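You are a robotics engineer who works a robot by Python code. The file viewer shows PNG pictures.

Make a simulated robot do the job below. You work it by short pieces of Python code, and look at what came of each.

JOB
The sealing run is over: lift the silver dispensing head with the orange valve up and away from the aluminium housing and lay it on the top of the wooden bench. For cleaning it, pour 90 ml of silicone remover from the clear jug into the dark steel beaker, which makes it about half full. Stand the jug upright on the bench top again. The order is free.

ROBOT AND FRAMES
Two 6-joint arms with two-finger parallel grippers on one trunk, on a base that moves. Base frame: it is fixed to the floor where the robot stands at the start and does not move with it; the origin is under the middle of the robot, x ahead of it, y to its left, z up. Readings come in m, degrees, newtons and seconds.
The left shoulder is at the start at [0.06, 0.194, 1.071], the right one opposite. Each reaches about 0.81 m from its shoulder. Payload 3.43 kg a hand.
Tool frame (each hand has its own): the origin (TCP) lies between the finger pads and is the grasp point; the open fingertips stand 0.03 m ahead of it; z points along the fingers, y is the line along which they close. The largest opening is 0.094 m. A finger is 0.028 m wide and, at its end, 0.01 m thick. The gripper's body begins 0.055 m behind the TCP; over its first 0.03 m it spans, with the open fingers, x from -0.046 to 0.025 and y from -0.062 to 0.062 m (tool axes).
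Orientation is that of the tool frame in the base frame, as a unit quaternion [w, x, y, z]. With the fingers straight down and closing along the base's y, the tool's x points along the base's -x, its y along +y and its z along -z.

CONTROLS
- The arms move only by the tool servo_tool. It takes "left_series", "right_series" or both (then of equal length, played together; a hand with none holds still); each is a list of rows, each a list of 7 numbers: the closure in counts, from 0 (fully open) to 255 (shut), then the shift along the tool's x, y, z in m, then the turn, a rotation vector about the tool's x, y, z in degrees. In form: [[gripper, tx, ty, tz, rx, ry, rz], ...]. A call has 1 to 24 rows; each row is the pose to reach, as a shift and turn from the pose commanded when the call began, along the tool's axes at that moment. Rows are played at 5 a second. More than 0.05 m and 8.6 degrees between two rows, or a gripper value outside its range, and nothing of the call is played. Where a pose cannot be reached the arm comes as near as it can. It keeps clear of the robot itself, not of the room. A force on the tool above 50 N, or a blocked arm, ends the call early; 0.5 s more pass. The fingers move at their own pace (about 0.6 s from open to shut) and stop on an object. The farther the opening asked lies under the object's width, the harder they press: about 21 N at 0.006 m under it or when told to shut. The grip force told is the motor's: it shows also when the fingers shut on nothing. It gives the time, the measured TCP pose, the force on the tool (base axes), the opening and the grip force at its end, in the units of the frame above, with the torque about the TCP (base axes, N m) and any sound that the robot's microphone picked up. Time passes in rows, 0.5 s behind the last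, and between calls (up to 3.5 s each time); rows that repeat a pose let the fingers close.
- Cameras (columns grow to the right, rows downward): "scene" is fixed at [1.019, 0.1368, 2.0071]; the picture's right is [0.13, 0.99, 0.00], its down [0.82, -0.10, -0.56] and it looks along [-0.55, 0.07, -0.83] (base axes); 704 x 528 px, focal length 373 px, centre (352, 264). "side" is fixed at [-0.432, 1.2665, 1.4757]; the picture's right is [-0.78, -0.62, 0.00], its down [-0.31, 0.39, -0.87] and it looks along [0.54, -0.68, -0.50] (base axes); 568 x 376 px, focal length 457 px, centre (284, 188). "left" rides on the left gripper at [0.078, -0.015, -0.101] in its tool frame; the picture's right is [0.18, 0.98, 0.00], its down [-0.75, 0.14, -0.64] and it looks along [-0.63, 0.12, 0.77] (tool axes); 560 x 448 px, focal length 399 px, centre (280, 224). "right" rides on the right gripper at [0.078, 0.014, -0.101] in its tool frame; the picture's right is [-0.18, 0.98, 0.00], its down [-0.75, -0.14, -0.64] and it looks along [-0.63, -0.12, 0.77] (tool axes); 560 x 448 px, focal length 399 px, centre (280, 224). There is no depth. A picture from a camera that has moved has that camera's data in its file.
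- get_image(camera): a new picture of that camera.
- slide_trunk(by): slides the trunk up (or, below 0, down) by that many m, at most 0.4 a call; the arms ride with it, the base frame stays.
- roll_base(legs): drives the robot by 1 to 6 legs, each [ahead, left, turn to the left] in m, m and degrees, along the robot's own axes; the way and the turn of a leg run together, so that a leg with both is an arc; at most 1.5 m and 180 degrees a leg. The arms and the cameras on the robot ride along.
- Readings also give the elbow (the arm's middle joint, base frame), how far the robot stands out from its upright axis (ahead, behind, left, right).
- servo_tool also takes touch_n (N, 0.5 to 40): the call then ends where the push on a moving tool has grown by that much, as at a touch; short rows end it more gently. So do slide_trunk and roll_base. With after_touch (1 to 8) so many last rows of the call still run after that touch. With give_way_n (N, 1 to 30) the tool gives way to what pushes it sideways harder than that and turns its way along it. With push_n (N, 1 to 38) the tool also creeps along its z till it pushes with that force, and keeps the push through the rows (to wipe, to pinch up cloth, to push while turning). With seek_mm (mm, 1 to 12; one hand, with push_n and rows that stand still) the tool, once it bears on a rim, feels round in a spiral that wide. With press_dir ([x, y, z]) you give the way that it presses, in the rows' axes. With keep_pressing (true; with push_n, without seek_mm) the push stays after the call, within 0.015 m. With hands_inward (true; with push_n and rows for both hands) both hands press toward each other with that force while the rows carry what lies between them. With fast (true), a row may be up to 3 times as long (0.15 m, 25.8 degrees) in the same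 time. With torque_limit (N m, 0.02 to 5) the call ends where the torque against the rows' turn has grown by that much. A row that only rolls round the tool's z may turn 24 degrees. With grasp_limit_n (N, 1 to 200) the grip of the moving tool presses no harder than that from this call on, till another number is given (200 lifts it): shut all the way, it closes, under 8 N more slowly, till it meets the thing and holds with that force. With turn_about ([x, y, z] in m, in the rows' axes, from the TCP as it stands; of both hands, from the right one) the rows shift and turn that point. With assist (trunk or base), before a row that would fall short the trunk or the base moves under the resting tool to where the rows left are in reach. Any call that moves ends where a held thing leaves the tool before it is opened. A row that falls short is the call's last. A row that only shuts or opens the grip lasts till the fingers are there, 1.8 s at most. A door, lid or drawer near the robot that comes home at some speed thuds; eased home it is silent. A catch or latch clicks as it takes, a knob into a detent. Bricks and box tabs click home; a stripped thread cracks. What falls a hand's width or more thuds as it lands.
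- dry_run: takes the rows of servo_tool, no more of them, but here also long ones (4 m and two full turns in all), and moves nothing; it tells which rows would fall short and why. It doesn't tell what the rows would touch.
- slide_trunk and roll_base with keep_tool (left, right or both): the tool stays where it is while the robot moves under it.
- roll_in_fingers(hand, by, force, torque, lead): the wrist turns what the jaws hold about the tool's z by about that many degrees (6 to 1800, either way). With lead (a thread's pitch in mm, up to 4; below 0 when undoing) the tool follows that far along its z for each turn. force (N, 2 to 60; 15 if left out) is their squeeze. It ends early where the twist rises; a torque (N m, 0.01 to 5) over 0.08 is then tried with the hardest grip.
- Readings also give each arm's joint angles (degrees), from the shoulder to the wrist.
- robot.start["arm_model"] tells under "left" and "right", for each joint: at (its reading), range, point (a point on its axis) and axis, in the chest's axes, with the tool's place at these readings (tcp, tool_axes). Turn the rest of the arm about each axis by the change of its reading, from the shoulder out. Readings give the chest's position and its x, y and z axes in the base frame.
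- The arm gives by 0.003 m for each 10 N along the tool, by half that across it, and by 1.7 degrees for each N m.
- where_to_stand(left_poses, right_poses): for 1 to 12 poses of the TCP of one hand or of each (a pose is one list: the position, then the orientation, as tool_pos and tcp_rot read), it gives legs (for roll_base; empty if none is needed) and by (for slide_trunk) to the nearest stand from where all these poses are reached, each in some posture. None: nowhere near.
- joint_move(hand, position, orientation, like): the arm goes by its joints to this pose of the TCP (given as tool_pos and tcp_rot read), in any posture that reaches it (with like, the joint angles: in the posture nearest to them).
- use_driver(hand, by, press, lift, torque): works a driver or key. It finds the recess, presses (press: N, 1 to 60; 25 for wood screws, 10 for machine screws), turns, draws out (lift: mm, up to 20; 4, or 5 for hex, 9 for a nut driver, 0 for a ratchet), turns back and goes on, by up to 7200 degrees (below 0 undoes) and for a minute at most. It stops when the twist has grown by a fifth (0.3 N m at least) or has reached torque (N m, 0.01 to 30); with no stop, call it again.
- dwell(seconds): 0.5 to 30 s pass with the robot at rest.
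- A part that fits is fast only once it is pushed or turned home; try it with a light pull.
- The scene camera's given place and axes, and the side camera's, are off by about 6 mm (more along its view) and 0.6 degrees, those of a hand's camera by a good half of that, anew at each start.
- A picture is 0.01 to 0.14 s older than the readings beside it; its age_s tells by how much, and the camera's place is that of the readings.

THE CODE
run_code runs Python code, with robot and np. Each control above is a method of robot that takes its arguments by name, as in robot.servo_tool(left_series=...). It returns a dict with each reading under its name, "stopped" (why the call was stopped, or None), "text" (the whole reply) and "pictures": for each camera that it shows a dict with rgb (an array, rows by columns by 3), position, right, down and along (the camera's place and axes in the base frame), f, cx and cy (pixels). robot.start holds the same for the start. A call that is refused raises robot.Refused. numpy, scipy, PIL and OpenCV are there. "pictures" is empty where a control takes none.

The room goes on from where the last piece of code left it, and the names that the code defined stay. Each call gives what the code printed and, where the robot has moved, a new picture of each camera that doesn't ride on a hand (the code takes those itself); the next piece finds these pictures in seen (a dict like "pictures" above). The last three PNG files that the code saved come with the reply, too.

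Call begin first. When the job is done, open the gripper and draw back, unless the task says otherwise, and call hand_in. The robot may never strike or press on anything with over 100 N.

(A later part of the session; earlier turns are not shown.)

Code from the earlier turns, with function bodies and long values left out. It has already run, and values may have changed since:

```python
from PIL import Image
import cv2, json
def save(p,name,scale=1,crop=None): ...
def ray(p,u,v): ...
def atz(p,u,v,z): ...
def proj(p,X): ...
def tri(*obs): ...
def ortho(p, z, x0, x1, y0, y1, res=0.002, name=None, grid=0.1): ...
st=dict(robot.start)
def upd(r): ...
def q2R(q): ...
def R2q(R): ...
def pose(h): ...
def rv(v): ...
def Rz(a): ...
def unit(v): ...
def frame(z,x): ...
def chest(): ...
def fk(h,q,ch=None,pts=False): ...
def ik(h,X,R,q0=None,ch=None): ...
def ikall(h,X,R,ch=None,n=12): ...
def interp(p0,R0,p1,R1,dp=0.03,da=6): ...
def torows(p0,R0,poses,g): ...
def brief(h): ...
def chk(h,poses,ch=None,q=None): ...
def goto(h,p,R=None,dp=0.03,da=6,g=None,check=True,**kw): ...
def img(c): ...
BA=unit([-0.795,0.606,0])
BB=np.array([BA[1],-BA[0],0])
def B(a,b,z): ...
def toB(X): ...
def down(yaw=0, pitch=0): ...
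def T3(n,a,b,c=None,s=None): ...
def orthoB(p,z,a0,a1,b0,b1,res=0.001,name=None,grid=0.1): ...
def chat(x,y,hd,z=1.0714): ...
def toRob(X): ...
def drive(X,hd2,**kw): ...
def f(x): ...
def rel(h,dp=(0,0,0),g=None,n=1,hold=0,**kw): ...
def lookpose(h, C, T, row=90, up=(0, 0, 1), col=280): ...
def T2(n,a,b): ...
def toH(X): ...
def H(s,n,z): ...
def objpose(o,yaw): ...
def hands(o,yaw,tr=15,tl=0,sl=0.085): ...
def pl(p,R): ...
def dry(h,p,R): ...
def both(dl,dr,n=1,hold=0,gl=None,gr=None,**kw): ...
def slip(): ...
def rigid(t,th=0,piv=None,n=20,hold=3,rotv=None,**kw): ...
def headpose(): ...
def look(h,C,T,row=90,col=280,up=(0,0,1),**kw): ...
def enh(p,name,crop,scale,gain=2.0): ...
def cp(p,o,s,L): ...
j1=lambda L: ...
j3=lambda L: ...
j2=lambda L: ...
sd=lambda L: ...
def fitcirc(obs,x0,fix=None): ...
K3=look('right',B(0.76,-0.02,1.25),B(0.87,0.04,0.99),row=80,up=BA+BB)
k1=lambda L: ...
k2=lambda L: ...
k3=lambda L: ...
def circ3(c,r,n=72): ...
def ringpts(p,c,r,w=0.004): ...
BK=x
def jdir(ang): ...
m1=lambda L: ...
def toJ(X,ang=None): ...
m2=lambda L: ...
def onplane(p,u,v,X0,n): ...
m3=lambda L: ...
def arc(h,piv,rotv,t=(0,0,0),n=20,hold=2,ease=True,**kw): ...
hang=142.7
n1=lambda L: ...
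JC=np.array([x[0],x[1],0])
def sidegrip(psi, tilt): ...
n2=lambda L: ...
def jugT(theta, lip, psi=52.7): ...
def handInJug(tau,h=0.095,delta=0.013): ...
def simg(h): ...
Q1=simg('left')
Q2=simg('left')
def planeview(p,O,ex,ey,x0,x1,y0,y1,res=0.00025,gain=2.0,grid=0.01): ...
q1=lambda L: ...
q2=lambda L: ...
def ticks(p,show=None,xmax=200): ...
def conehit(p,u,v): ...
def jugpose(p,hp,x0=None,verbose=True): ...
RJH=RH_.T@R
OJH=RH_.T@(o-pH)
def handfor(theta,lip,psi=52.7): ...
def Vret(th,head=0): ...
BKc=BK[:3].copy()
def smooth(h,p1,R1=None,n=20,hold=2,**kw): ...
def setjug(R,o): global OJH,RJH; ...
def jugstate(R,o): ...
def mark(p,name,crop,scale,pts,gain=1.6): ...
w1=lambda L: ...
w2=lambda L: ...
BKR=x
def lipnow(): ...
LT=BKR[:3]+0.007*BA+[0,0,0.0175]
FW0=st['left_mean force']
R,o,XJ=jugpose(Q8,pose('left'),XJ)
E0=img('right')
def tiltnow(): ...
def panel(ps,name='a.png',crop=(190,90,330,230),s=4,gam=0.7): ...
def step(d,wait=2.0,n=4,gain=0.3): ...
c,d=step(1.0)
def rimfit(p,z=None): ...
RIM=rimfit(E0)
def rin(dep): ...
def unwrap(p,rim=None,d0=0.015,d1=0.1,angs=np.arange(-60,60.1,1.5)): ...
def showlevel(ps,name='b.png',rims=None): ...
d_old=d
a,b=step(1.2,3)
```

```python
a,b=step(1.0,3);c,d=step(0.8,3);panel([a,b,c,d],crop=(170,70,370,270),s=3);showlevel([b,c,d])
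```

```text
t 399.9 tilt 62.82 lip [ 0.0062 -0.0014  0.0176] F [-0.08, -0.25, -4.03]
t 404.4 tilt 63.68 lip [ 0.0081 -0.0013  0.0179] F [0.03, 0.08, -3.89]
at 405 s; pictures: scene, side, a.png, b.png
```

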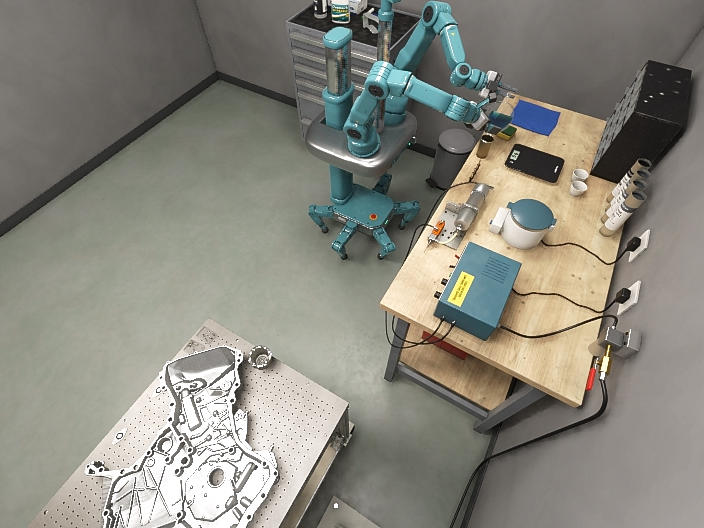

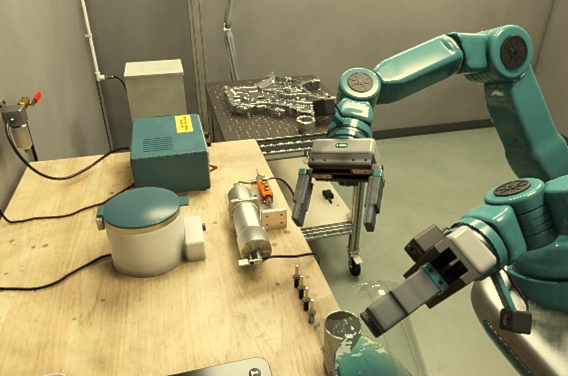

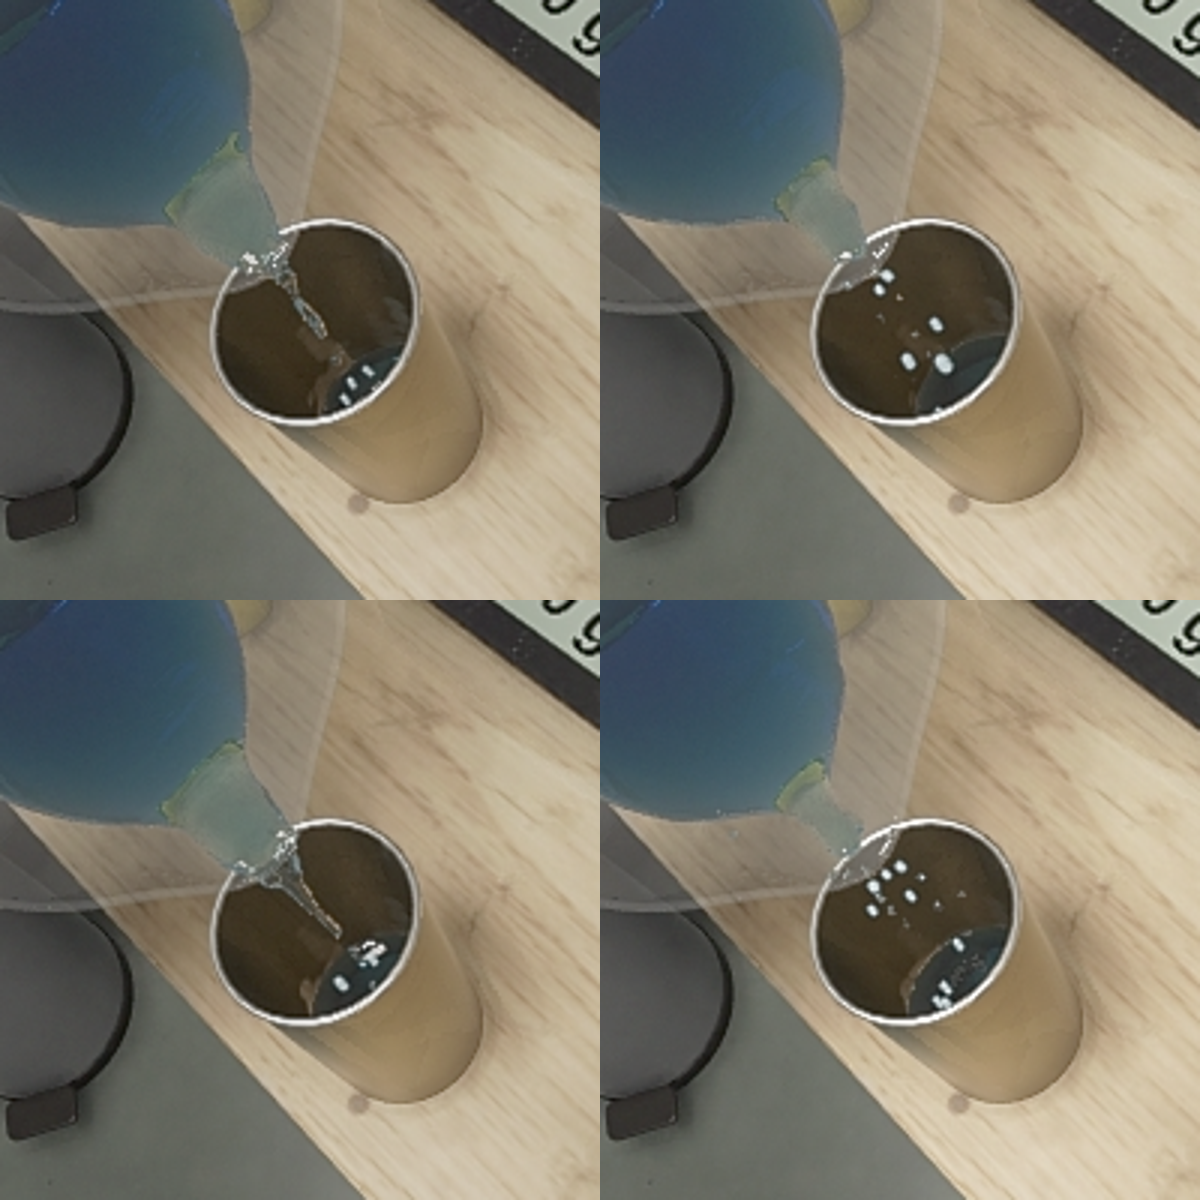

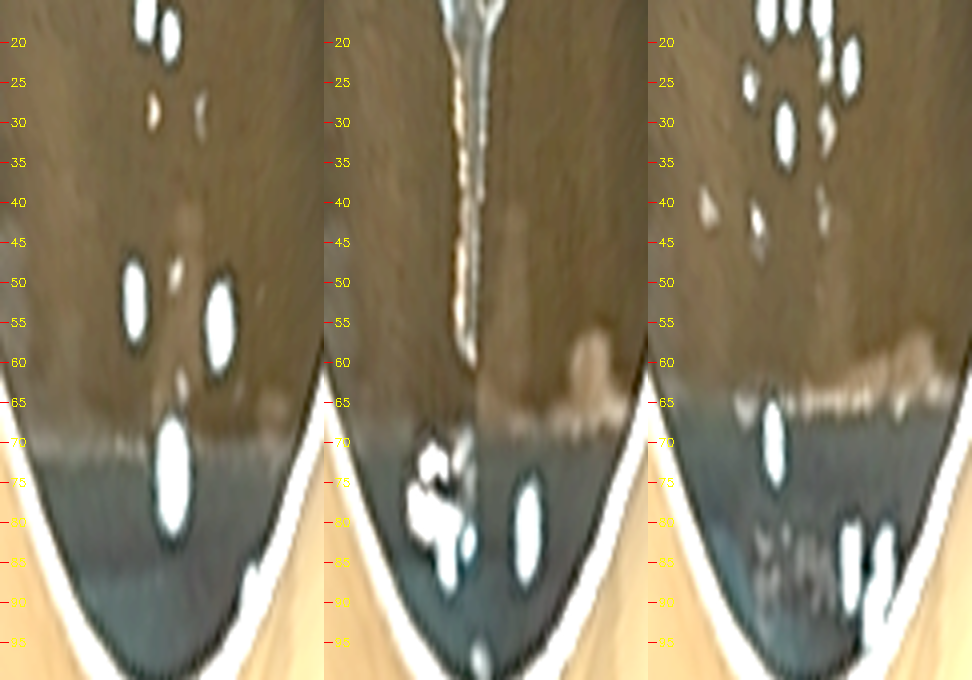

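```python
a,b=step(1.2,3);c,d=step(1.2,3);panel([a,b,c,d],crop=(170,70,370,270),s=3);showlevel([b,c,d])
```

```text
t 412.9 tilt 64.98 lip [0.0068 0.0005 0.0173] F [-0.06, -0.12, -3.68]
t 417.8 tilt 66.09 lip [0.0065 0.0007 0.0176] F [0.12, 0.12, -3.34]
at 418 s; pictures: scene, side, a.png, b.png
```

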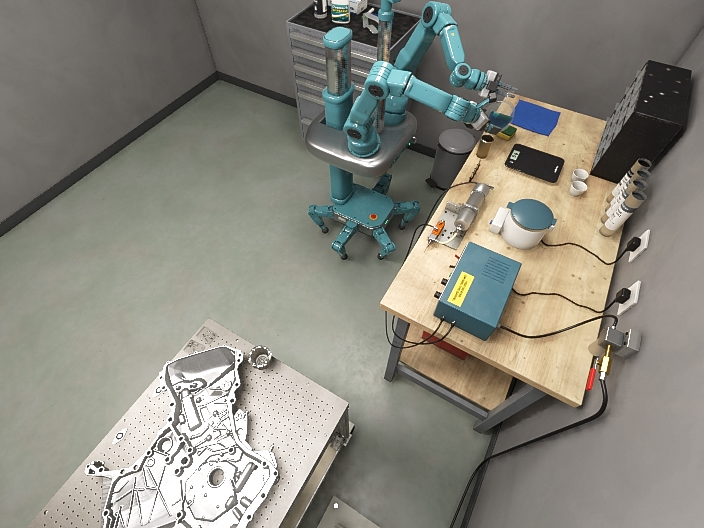

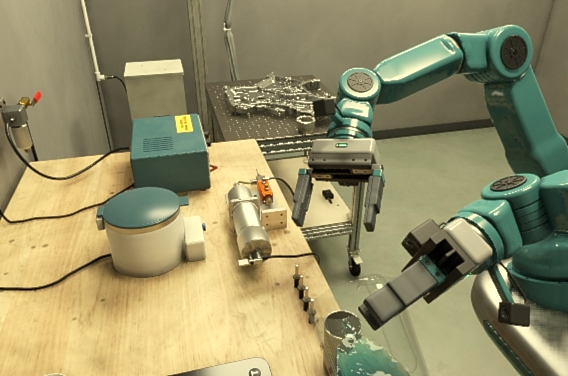

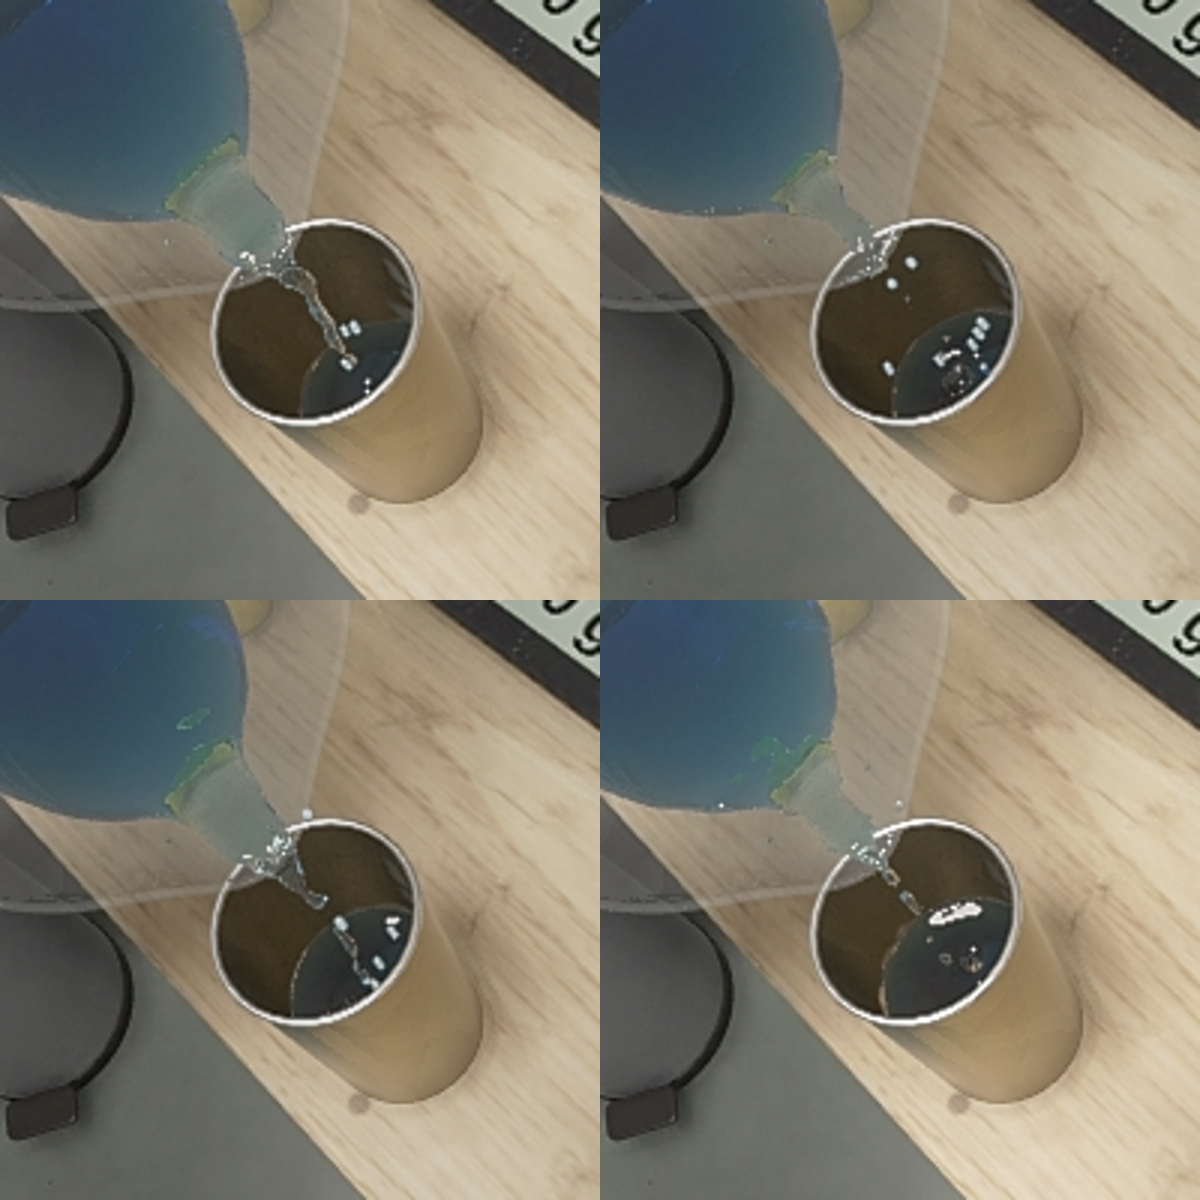

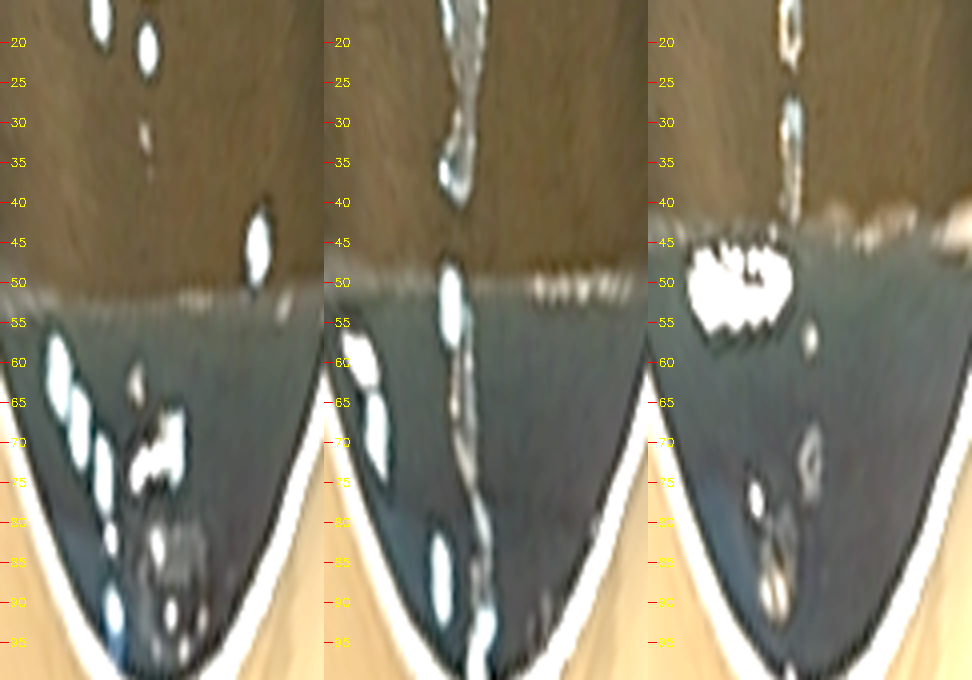

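```python
a,b=step(-7,3,n=4)
r=upd(robot.dwell(seconds=25));print('F',st['left_mean force'],'ref',FW0,st['right_mean force'])
c=img('right');panel([a,c],crop=(170,70,370,270),s=3);showlevel([E0,b,c])
Q8=img('left');R,o,XJ=jugpose(Q8,pose('left'),XJ);jugstate(R,o)
```

```text
t 426.3 tilt 59.21 lip [0.0084 0.0005 0.0166] F [-0.03, 0.05, -3.48]
F [0.03, -0.01, -3.35] ref [0.01, -0.01, -4.23] [0.02, -0.06, -0.02]
in hand [ 0.1 -5.1  0.7  0.5  1.7 -0.3] n 5 res 0.5
tilt 58.66 psi 52.4 spout-off 0.7 lip-beaker [0.0089 0.0016 0.0141]
at 451 s; pictures: scene, side, a.png, b.png
```

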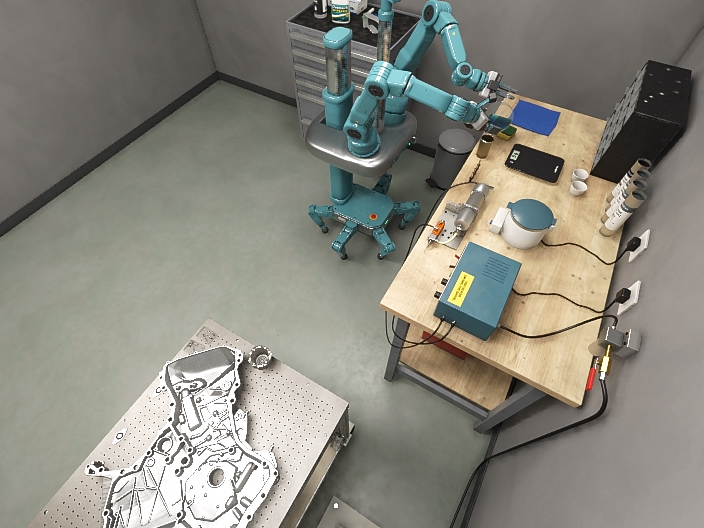

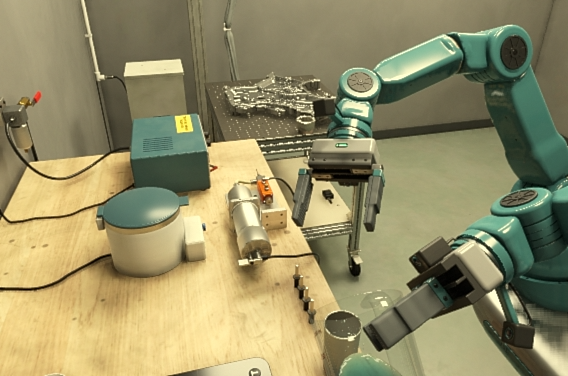

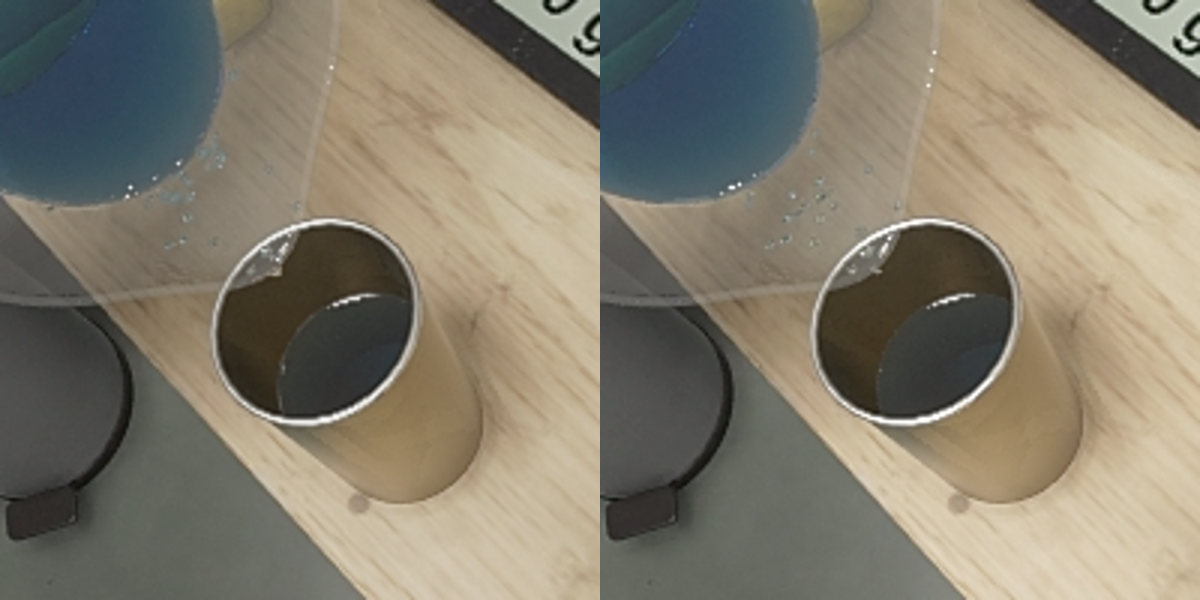

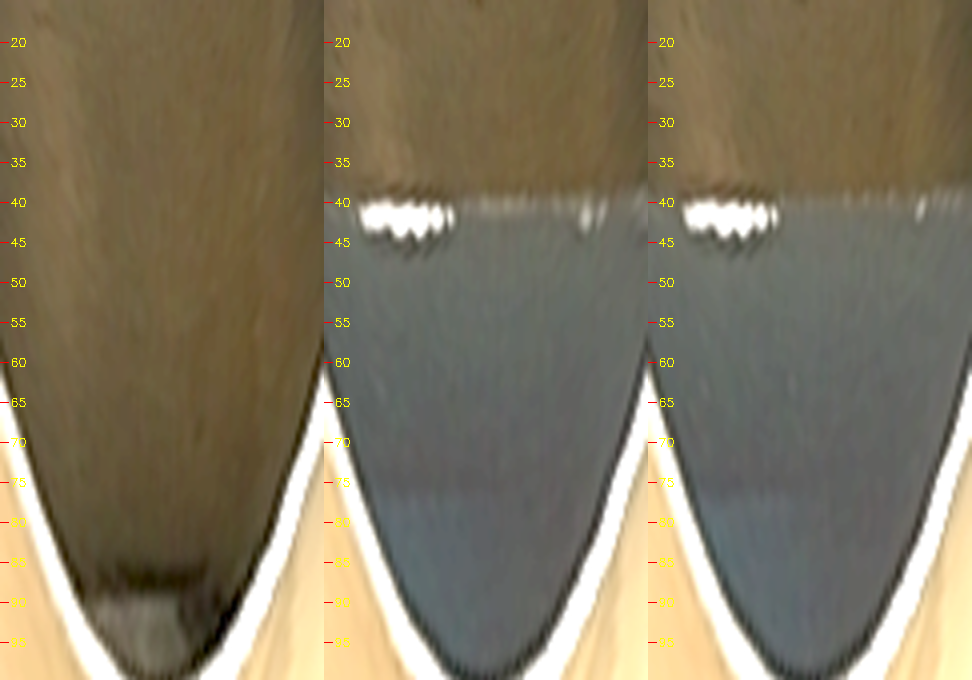

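```python
ws=[-3.35]
for i in range(2):
    r=upd(robot.dwell(seconds=30));ws.append(st['left_mean force'][2]);print(st['left_mean force'],st['right_mean force'])
print('grams',(np.mean(ws)+4.21)/9.81*1000)
# refine the beaker's size with all right-camera and left-camera views
ob=ringpts(E0,RIM[:3],RIM[3],0.003)+w2([(710,542),(523,705),(580,746),(752,578),(665,708)])+ringpts(K3,BK[:3]-0.003*BB,BK[3],0.005)
x,e=fitcirc(ob,RIM);print('rim right',toB(x[:3]),x[3],e)
e0=lambda L:cp(E0,(170,70),5.5,L)
x,e=fitcirc(e0([(700,913),(760,923),(830,890),(875,820),(886,770)]),[*RIM[:2],0.9,0.025],{0:RIM[0],1:RIM[1]});print('outer base',x[2],x[3],e,'height',RIM[2]-x[2])
for rr in(0.0230,0.0235,0.024):
  for dep in(0.040,0.041):
    h=0.087-dep;rt=rr+0.0015*h/0.087;print(rr,dep,round(np.pi*h*(rr*rr+rr*rt+rt*rt)/3*1e6,1))
```

```text
[-0.02, -0.01, -3.32] [0.01, 0.05, -0.03]
[0.03, 0.06, -3.41] [-0.03, -0.01, 0.0]
grams 86.64627930682978
rim right [0.8677 0.0318 0.9883] 0.02615741903943501 0.0015103784762395094
outer base 0.8951454511690737 0.02334673626372797 0.0005926606356726864 height 0.09173287325302582
0.023 0.04 80.9
0.023 0.041 79.1
0.0235 0.04 84.4
0.0235 0.041 82.5
0.024 0.04 88.0
0.024 0.041 86.0
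at 511 s; pictures: scene, side
```

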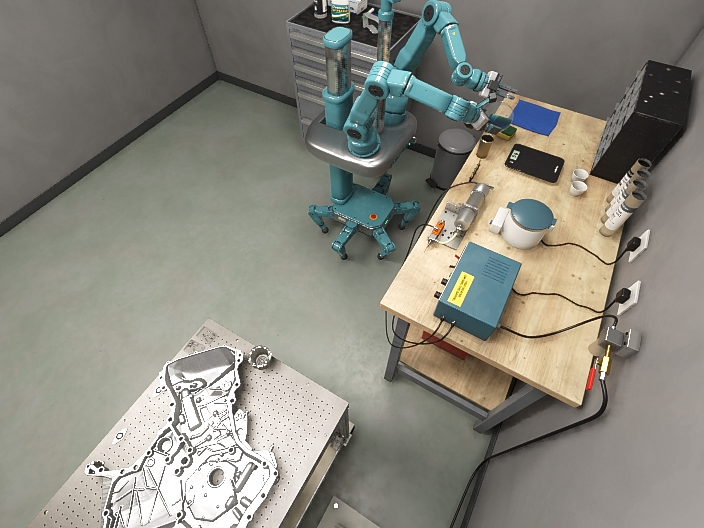

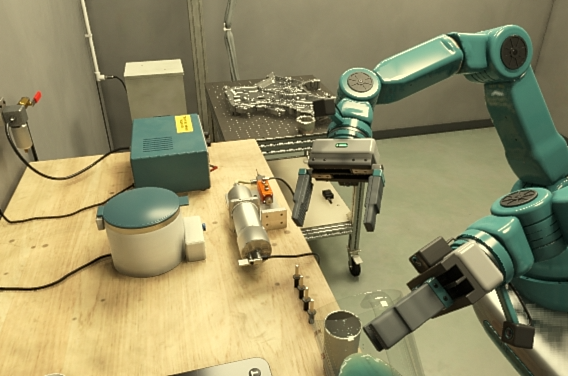

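```python
def level(p):
    ds,im=unwrap(p,d0=0.025,d1=0.055);im=im.astype('f4')
    s=np.median((im[...,2]-im[...,0])/(im.sum(2)+1),axis=1);lo,hi=np.median(s[:10]),np.median(s[-12:])
    i=np.nonzero(s>(lo+hi)/2)[0][0];return 1000*(ds[i-1]+0.0005*((lo+hi)/2-s[i-1])/(s[i]-s[i-1]))
l0=level(img('right'));print('start',l0)
a,b=step(4.5,1.5,n=6);print(level(b))
a,b=step(65.9-tiltnow(),1.5,n=6);print(level(b))
for i in range(14):
    lv=level(b)
    if lv<l0-2.3: break
    if i%3==2 and tiltnow()<66.9: a,b=step(0.3,1.0)
    else: upd(robot.dwell(seconds=1.2));b=img('right')
    print(st['time_s'],round(level(b),2))
c,d=step(-8,4,n=4);print('end',level(d))
panel([b,d],crop=(170,70,370,270),s=3);showlevel([b,d])
```

```text
start 39.79256104608068
t 514.6 tilt 63.49 lip [0.0068 0.0017 0.0171] F [0.28, -0.04, -3.41]
39.77848870377058
t 517.9 tilt 65.78 lip [ 0.0064 -0.0003  0.0176] F [-0.01, 0.22, -3.34]
39.63757713895758
519.1 39.79
520.3 39.8
t 522.5 tilt 65.78 lip [ 0.0071 -0.0008  0.0184] F [0.0, 0.15, -3.46]
522.5 39.55
523.7 39.73
524.9 39.59
t 527.0 tilt 66.66 lip [0.0059 0.0004 0.0179] F [-0.03, -0.04, -3.43]
527.0 39.04
528.2 39.39
529.4 39.36
t 531.3 tilt 66.66 lip [0.0058 0.0005 0.0179] F [-0.08, -0.02, -3.27]
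531.3 39.36
532.5 39.35
533.7 39.23
t 535.9 tilt 66.98 lip [ 0.008  -0.0007  0.0183] F [-0.05, 0.01, -3.27]
535.9 38.46
537.5 37.67
539.0 37.36
t 544.6 tilt 59.35 lip [ 0.0075 -0.      0.016 ] F [0.09, -0.07, -3.31]
end 37.535108369047535
at 545 s; pictures: scene, side, a.png, b.png
```

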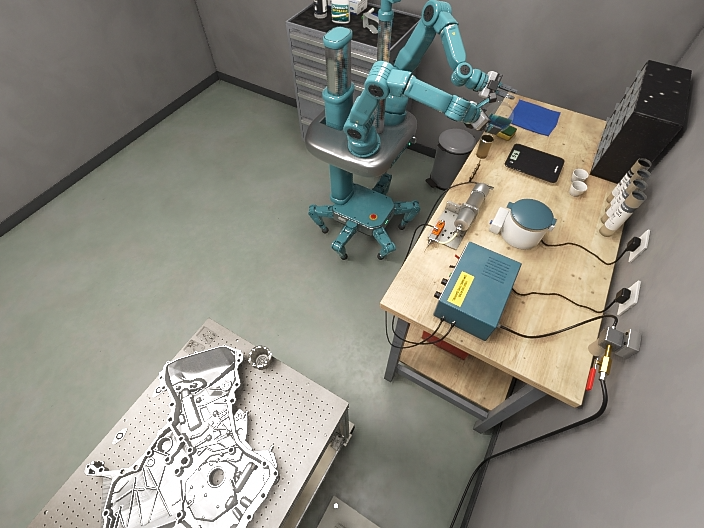

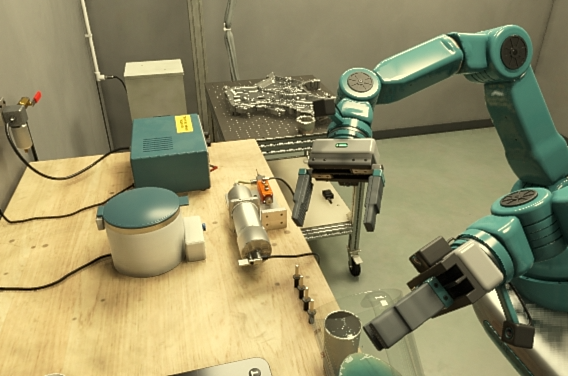

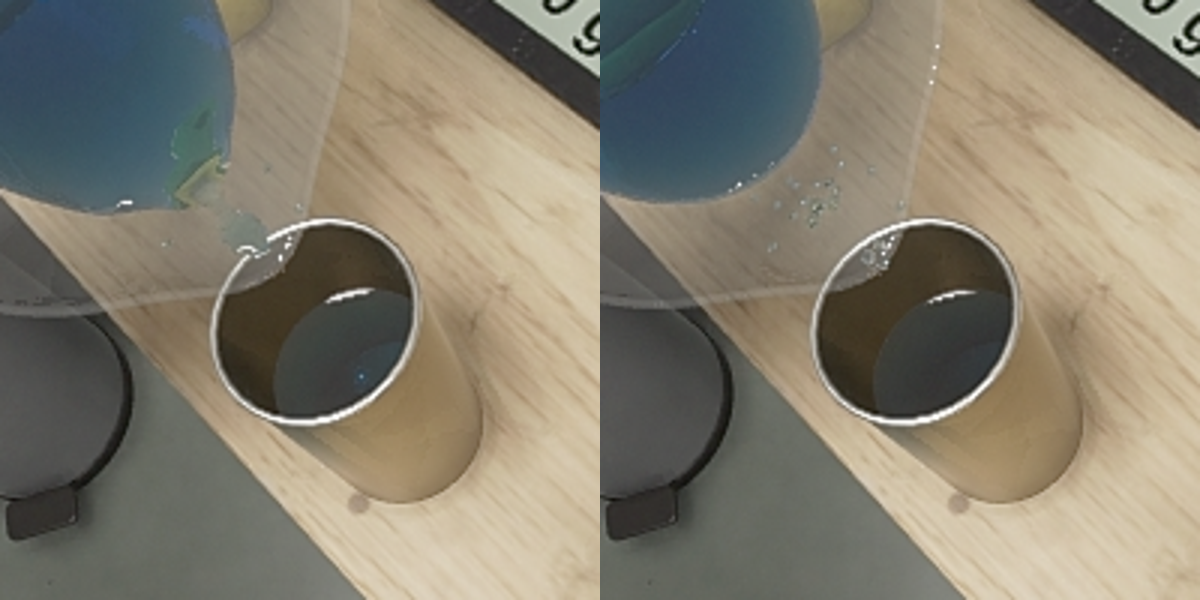

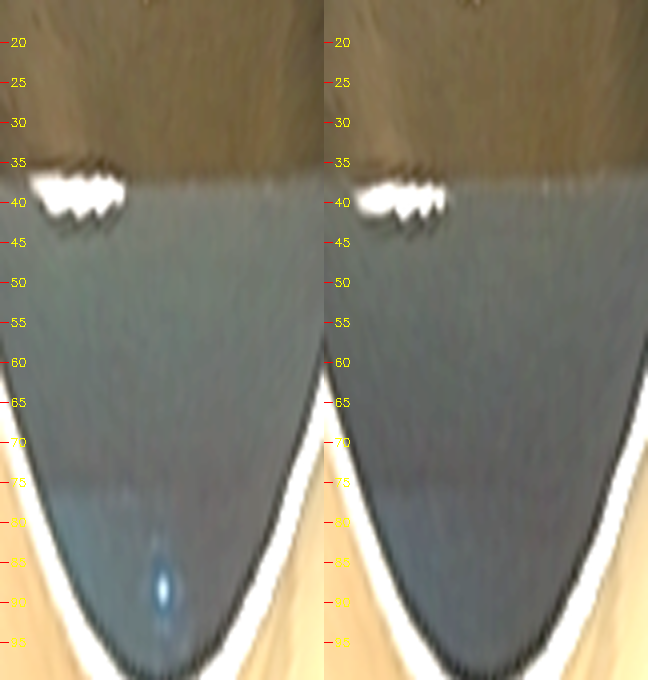

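```python
r=upd(robot.dwell(seconds=30));print('grams',(st['left_mean force'][2]+4.21)/9.81*1000)
goto('right',B(0.60,-0.08,1.16),down(-20,0))
Q8=simg('left');R,o,XJ=jugpose(Q8,pose('left'),XJ);jugstate(R,o);setjug(R,o)
p_,R_=handfor(42,BKc+0.014*BA+[0,0,0.045]);smooth('left',p_,R_,n=18)
p_,R_=handfor(6,BKc+0.035*BA+0.08*BB+[0,0,0.155]);print(toB(p_));smooth('left',p_,R_,n=22)
Q8=simg('left');R,o,XJ=jugpose(Q8,pose('left'),XJ);jugstate(R,o);setjug(R,o);print(toB(o))
```

```text
grams 95.82059123343525
right t 577.9 pos [-0.0612, 0.6062, 1.1601] F [-0.6, 0.8, -0.3] T [-0.01, -0.02, 0.0] open 0.0935 gf 0.0 q [-7.8, 18.0, 0.0, 62.5, -20.4, 101.7, 77.2] stop None
in hand [ 0.1 -4.5  1.3  0.5  1.9 -0.6] n 5 res 0.4
tilt 58.16 psi 52.2 spout-off -0.1 lip-beaker [0.0068 0.0027 0.0149]
left t 583.4 pos [-0.3408, 0.9524, 1.116] F [1.0, -0.4, -3.6] T [0.07, 0.09, -0.05] open 0.0133 gf 20.7 q [-22.8, 13.5, 0.0, 116.8, -116.1, 45.6, 75.5] stop None
mean [-0.15, -0.22, -3.23]
[1.0719 0.1092 1.1218]
left t 588.3 pos [-0.3261, 1.0404, 1.1218] F [0.1, -0.1, -3.1] T [0.14, 0.25, 0.02] open 0.0134 gf 20.7 q [-8.5, 18.8, 0.0, 98.3, -110.7, 15.6, 93.9] stop None
mean [-0.29, -0.17, -3.59]
in hand [ 0.7 -6.1  0.1  0.2  1.  -0.6] n 5 res 0.21
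tilt 7.61 psi 56.3 spout-off 4.9 lip-beaker [0.0362 0.0767 0.1502]
[0.9931 0.1119 1.0132]
at 589 s; pictures: scene, side
```

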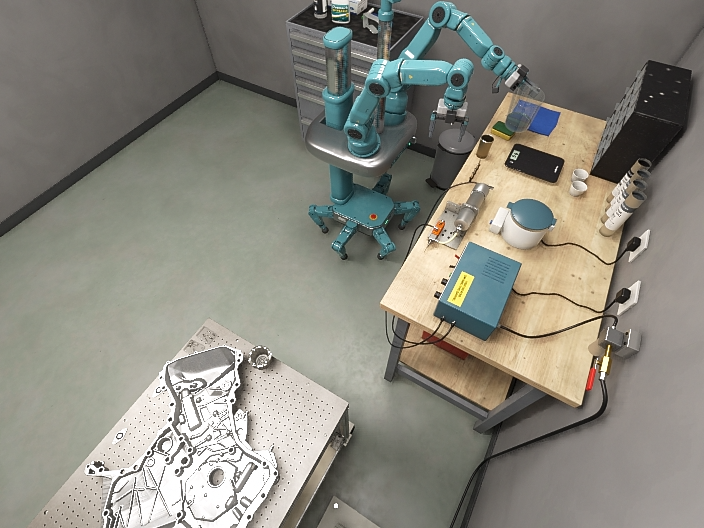

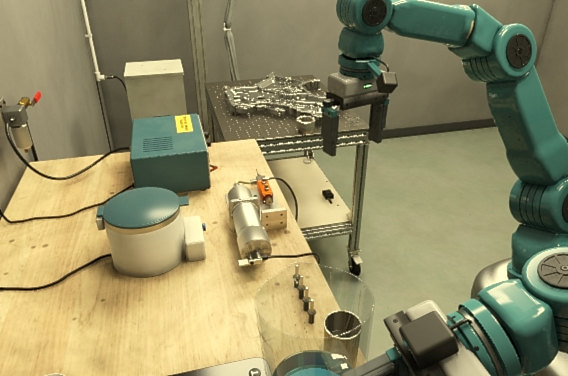

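```python
r=drive(B(0.80,-0.48,0),52.7)
def handbase(o_,psi=52.7):
    Q=Rz(psi+90);Rh=Q@RJH.T;return np.array(o_)-Rh@OJH,Rh
p_,R_=handbase(B(0.705,0.285,1.01));smooth('left',p_,R_,n=22)
Q8=simg('left');R,o,XJ=jugpose(Q8,pose('left'),XJ);jugstate(R,o);setjug(R,o);print(toB(o))
p_,R_=handbase(B(0.705,0.285,0.92));smooth('left',p_,R_,n=18)
Q8=simg('left');R,o,XJ=jugpose(Q8,pose('left'),XJ);jugstate(R,o);setjug(R,o);print(toB(o))
save(img('side'),'b.png',4,(80,180,400,376))
```

```text
None [-0.4695, 0.4104, 52.5] [ 0.8063 -0.4796  0.    ]
left t 596.6 pos [-0.0065, 1.0095, 1.1086] F [0.8, 0.2, -3.6] T [0.16, 0.26, 0.0] open 0.0134 gf 20.9 q [-25.3, 54.9, 0.0, 51.0, -76.1, 29.2, 70.6] stop None
mean [0.08, -0.14, -3.37]
in hand [ 0.8 -6.5  0.1  0.3  1.1 -0.7] n 5 res 0.24
tilt 0.50 psi 64.1 spout-off 11.6 lip-beaker [-0.2339  0.2476  0.1568]
[0.7064 0.2825 1.0099]
left t 601.4 pos [-0.0035, 1.0105, 1.0178] F [0.1, -1.0, -3.5] T [0.18, 0.26, 0.0] open 0.0134 gf 21.0 q [-22.4, 58.6, 0.0, 61.6, -104.7, 26.9, 102.2] stop None
mean [0.27, 0.0, -3.08]
in hand [ 0.8 -6.3  0.7  0.5  2.7 -0.5] n 5 res 0.38
tilt 0.16 psi 232.8 spout-off 179.3 lip-beaker [-0.2338  0.2523  0.0691]
[0.7049 0.2863 0.9214]
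at 602 s; pictures: scene, side, b.png
```

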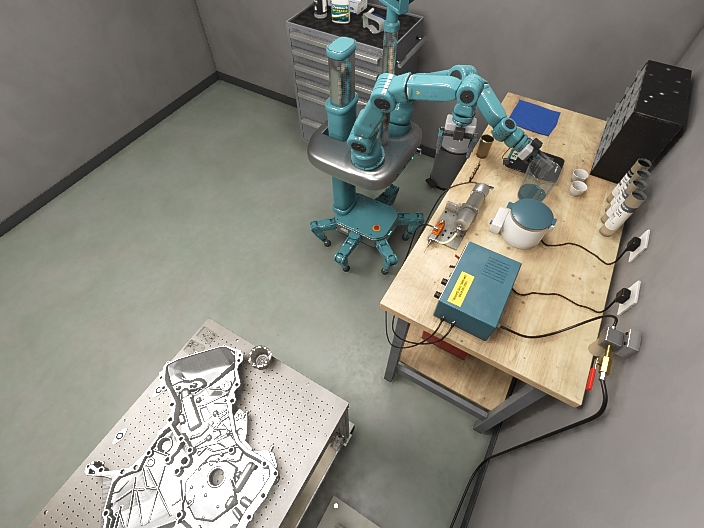

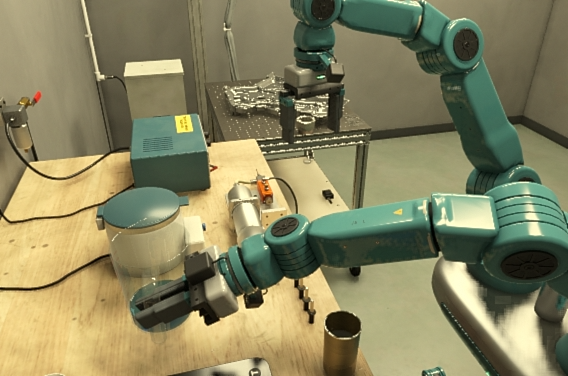

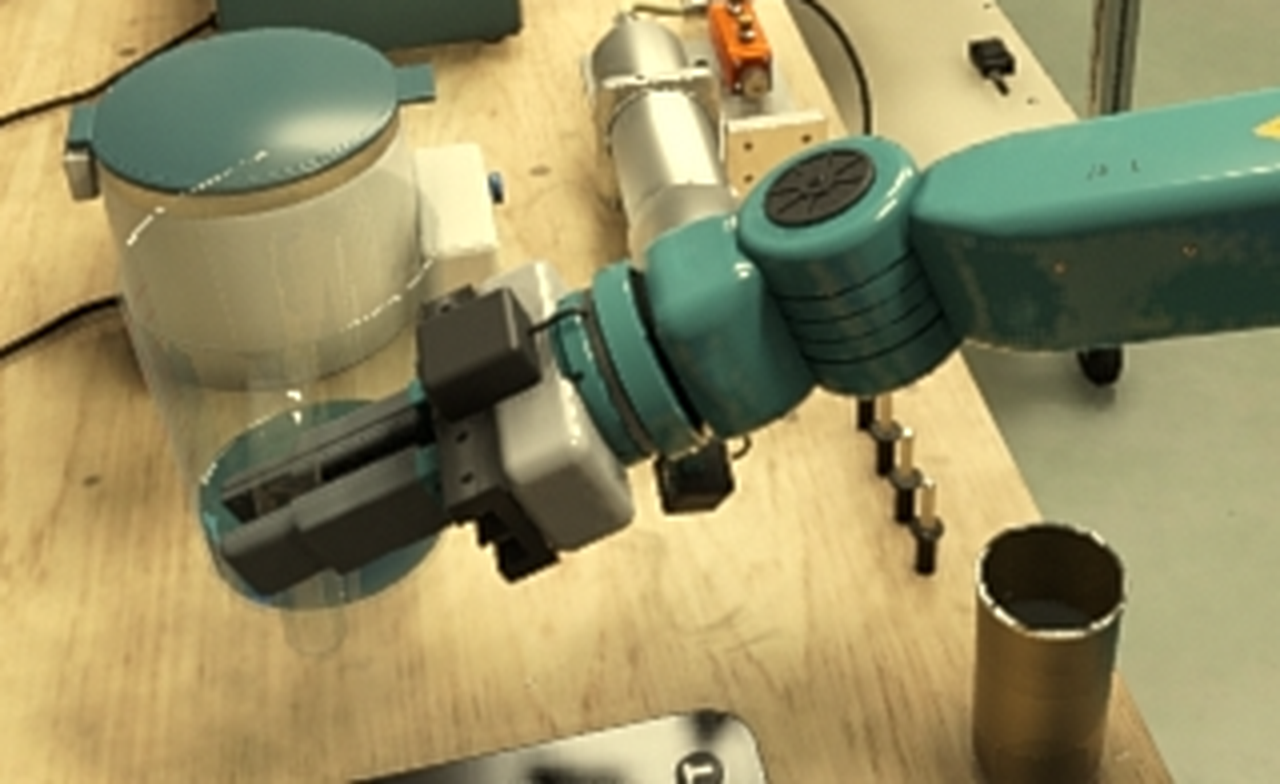

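```python
rel('left',[0,0,-0.010],n=5,hold=4);print(st['left_mean force'])
for i in range(8):
    if st['left_mean force'][2]>-0.7: break
    rel('left',[0,0,-0.002],n=1,hold=4);print(st['left_mean force'])
Q8=img('left');R,o,XJ=jugpose(Q8,pose('left'),XJ);jugstate(R,o);print(toB(o))
```

```text
left t 604.0 pos [-0.005, 1.0093, 1.0076] F [0.3, 0.1, -3.6] T [0.18, 0.25, 0.0] open 0.0134 gf 21.5 q [-22.0, 59.1, 0.0, 62.7, -108.1, 27.0, 105.7] stop None
[-0.35, 0.12, -3.3]
left t 605.1 pos [-0.0047, 1.0108, 1.0052] F [-0.7, 0.1, -3.1] T [0.17, 0.24, -0.03] open 0.0134 gf 21.3 q [-22.0, 59.3, 0.0, 62.7, -108.6, 27.0, 106.3] stop None
[-0.1, -0.11, -3.16]
left t 606.2 pos [-0.0043, 1.0107, 1.0026] F [0.6, 0.2, -3.4] T [0.15, 0.27, 0.01] open 0.0134 gf 21.1 q [-21.9, 59.4, 0.0, 62.8, -109.1, 27.0, 106.8] stop None
[-0.16, 0.17, -3.17]
left t 607.3 pos [-0.0027, 1.0085, 1.0009] F [-0.4, -0.3, -2.5] T [0.14, 0.2, -0.02] open 0.0134 gf 21.1 q [-21.9, 59.6, 0.0, 62.8, -109.7, 27.1, 107.5] stop None
[0.08, 0.25, -2.16]
left t 608.4 pos [-0.0032, 1.0087, 1.0006] F [-0.3, 0.3, 1.9] T [0.09, 0.09, 0.01] open 0.0134 gf 21.6 q [-21.8, 59.7, 0.0, 62.9, -110.1, 27.0, 108.1] stop None
[-0.47, 0.63, 1.23]
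in hand [ 0.7 -6.2  1.6  0.6  3.9 -0.5] n 5 res 0.32
tilt 0.61 psi 245.4 spout-off -168.9 lip-beaker [-0.2346  0.2525  0.0531]
[0.703  0.2856 0.9048]
at 608 s; pictures: scene, side
```

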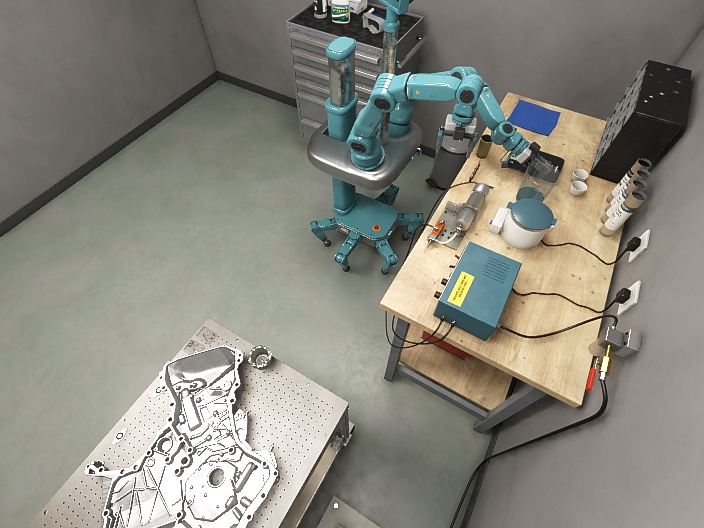

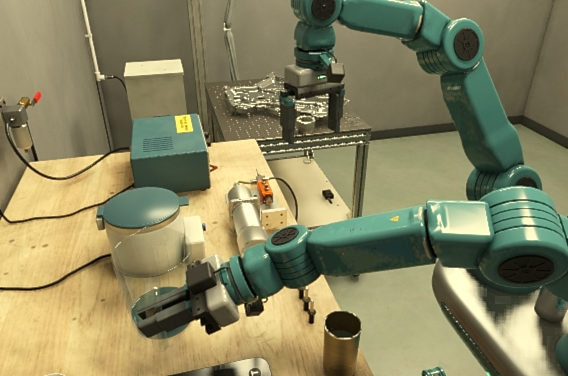

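```python
rel('left',g=182,hold=4);print(st['left_mean force'])
p0,R0=pose('left')
rel('left',-0.055*R0[:,2],n=11,hold=2)
smooth('left',pose('left')[0]+[0,0,0.05]-0.03*BB,down(52.7,45),n=14)
goto('left',B(0.76,0.13,1.11),down(52.7,28),g=0)
Z1=simg('left');enh(Z1,'a.png',(60,0,460,300),2.7,1.6)
```

```text
left t 610.2 pos [-0.0032, 1.0088, 1.0005] F [0.3, 0.1, 0.5] T [0.0, 0.04, 0.04] open 0.0273 gf 0.1 q [-21.8, 59.6, 0.0, 63.0, -110.2, 27.0, 108.1] stop None
[-0.05, 0.22, 0.03]
left t 613.0 pos [-0.0374, 0.9699, 1.019] F [0.5, -1.7, 0.3] T [0.04, -0.01, -0.02] open 0.0273 gf 0.0 q [-24.5, 49.5, 0.0, 80.4, -118.8, 32.1, 119.9] stop None
left t 616.2 pos [-0.0567, 0.9457, 1.0692] F [0.4, 0.0, 1.0] T [-0.01, 0.01, 0.0] open 0.0273 gf 0.0 q [-28.5, 47.9, 0.0, 59.2, -48.8, 47.1, 46.6] stop None
mean [-0.38, 0.15, -0.14]
left t 617.3 pos [-0.0601, 0.8694, 1.1102] F [-0.1, -0.1, -1.2] T [-0.01, -0.05, 0.0] open 0.0937 gf 0.1 q [-35.3, 55.8, 0.0, 31.8, -31.7, 80.5, 32.1] stop None
at 618 s; pictures: scene, side, a.png
```

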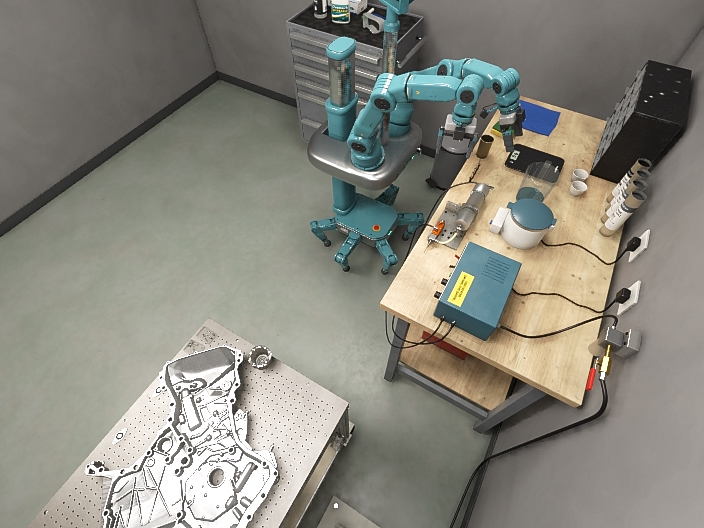

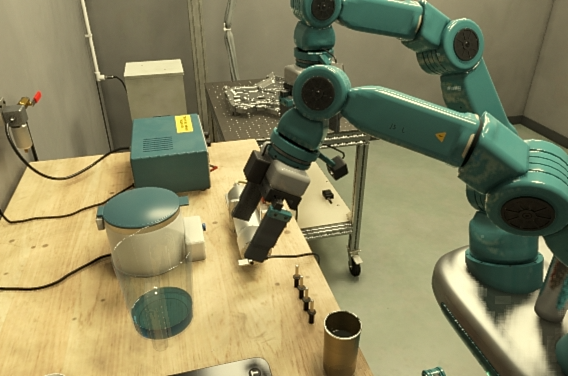

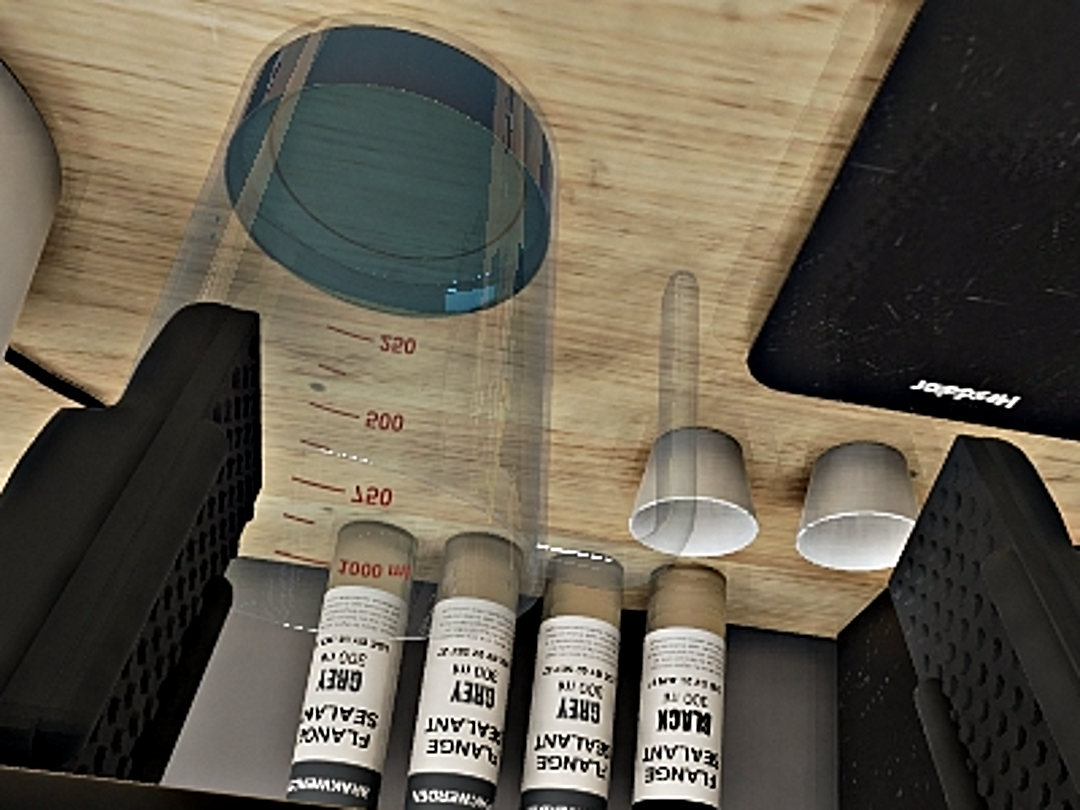

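```python
def wallstrip(p,c):
    zs=np.arange(0.985,0.91,-0.00025);an=np.radians(hang+np.arange(-125,-55,0.25));A,Z=np.meshgrid(an,zs);rr=0.0495+(Z-0.905)*0.077
    X=np.stack([c[0]+rr*np.cos(A),c[1]+rr*np.sin(A),Z],-1)
    d=X-np.array(p['position']);zz=d@np.array(p['along']);u=p['cx']+p['f']*(d@np.array(p['right']))/zz;v=p['cy']+p['f']*(d@np.array(p['down']))/zz
    im=cv2.remap(np.ascontiguousarray(p['rgb']),(u-.5).astype('f4'),(v-.5).astype('f4'),cv2.INTER_CUBIC);im=cv2.resize(im,None,fx=1.5,fy=2.5,interpolation=cv2.INTER_CUBIC)
    for z in range(915,985,5):
        y=int((0.985-z/1000)/0.00025*2.5);cv2.line(im,(0,y),(10,y),(255,0,255),1);cv2.putText(im,str(z),(12,y+4),0,0.4,(255,0,255),1)
    return im
Image.fromarray(np.hstack([wallstrip(Q1,JC),wallstrip(Q2,JC),wallstrip(Z1,o)])).save('a.png')
goto('left',B(0.85,0.03,1.16),down(52.7,10))
Z2=look('left',B(0.90,-0.04,1.24),BKc,row=130,up=BB);Z2=simg('left');save(Z2,'b.png',2.5,(80,0,480,280))
```

```text
left t 619.7 pos [-0.1957, 0.8414, 1.1602] F [0.1, 0.3, -0.5] T [0.01, 0.03, 0.03] open 0.0937 gf 0.1 q [-32.4, 34.9, 0.0, 51.5, -22.4, 95.1, 29.2] stop None
left t 621.1 pos [-0.2353, 0.8587, 1.1263] F [-0.7, -0.7, -0.2] T [-0.02, 0.02, -0.02] open 0.0937 gf 0.0 q [-19.6, 38.8, 0.0, 45.9, -3.6, 107.1, 20.3] stop None
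at 622 s; pictures: scene, side, a.png, b.png
```

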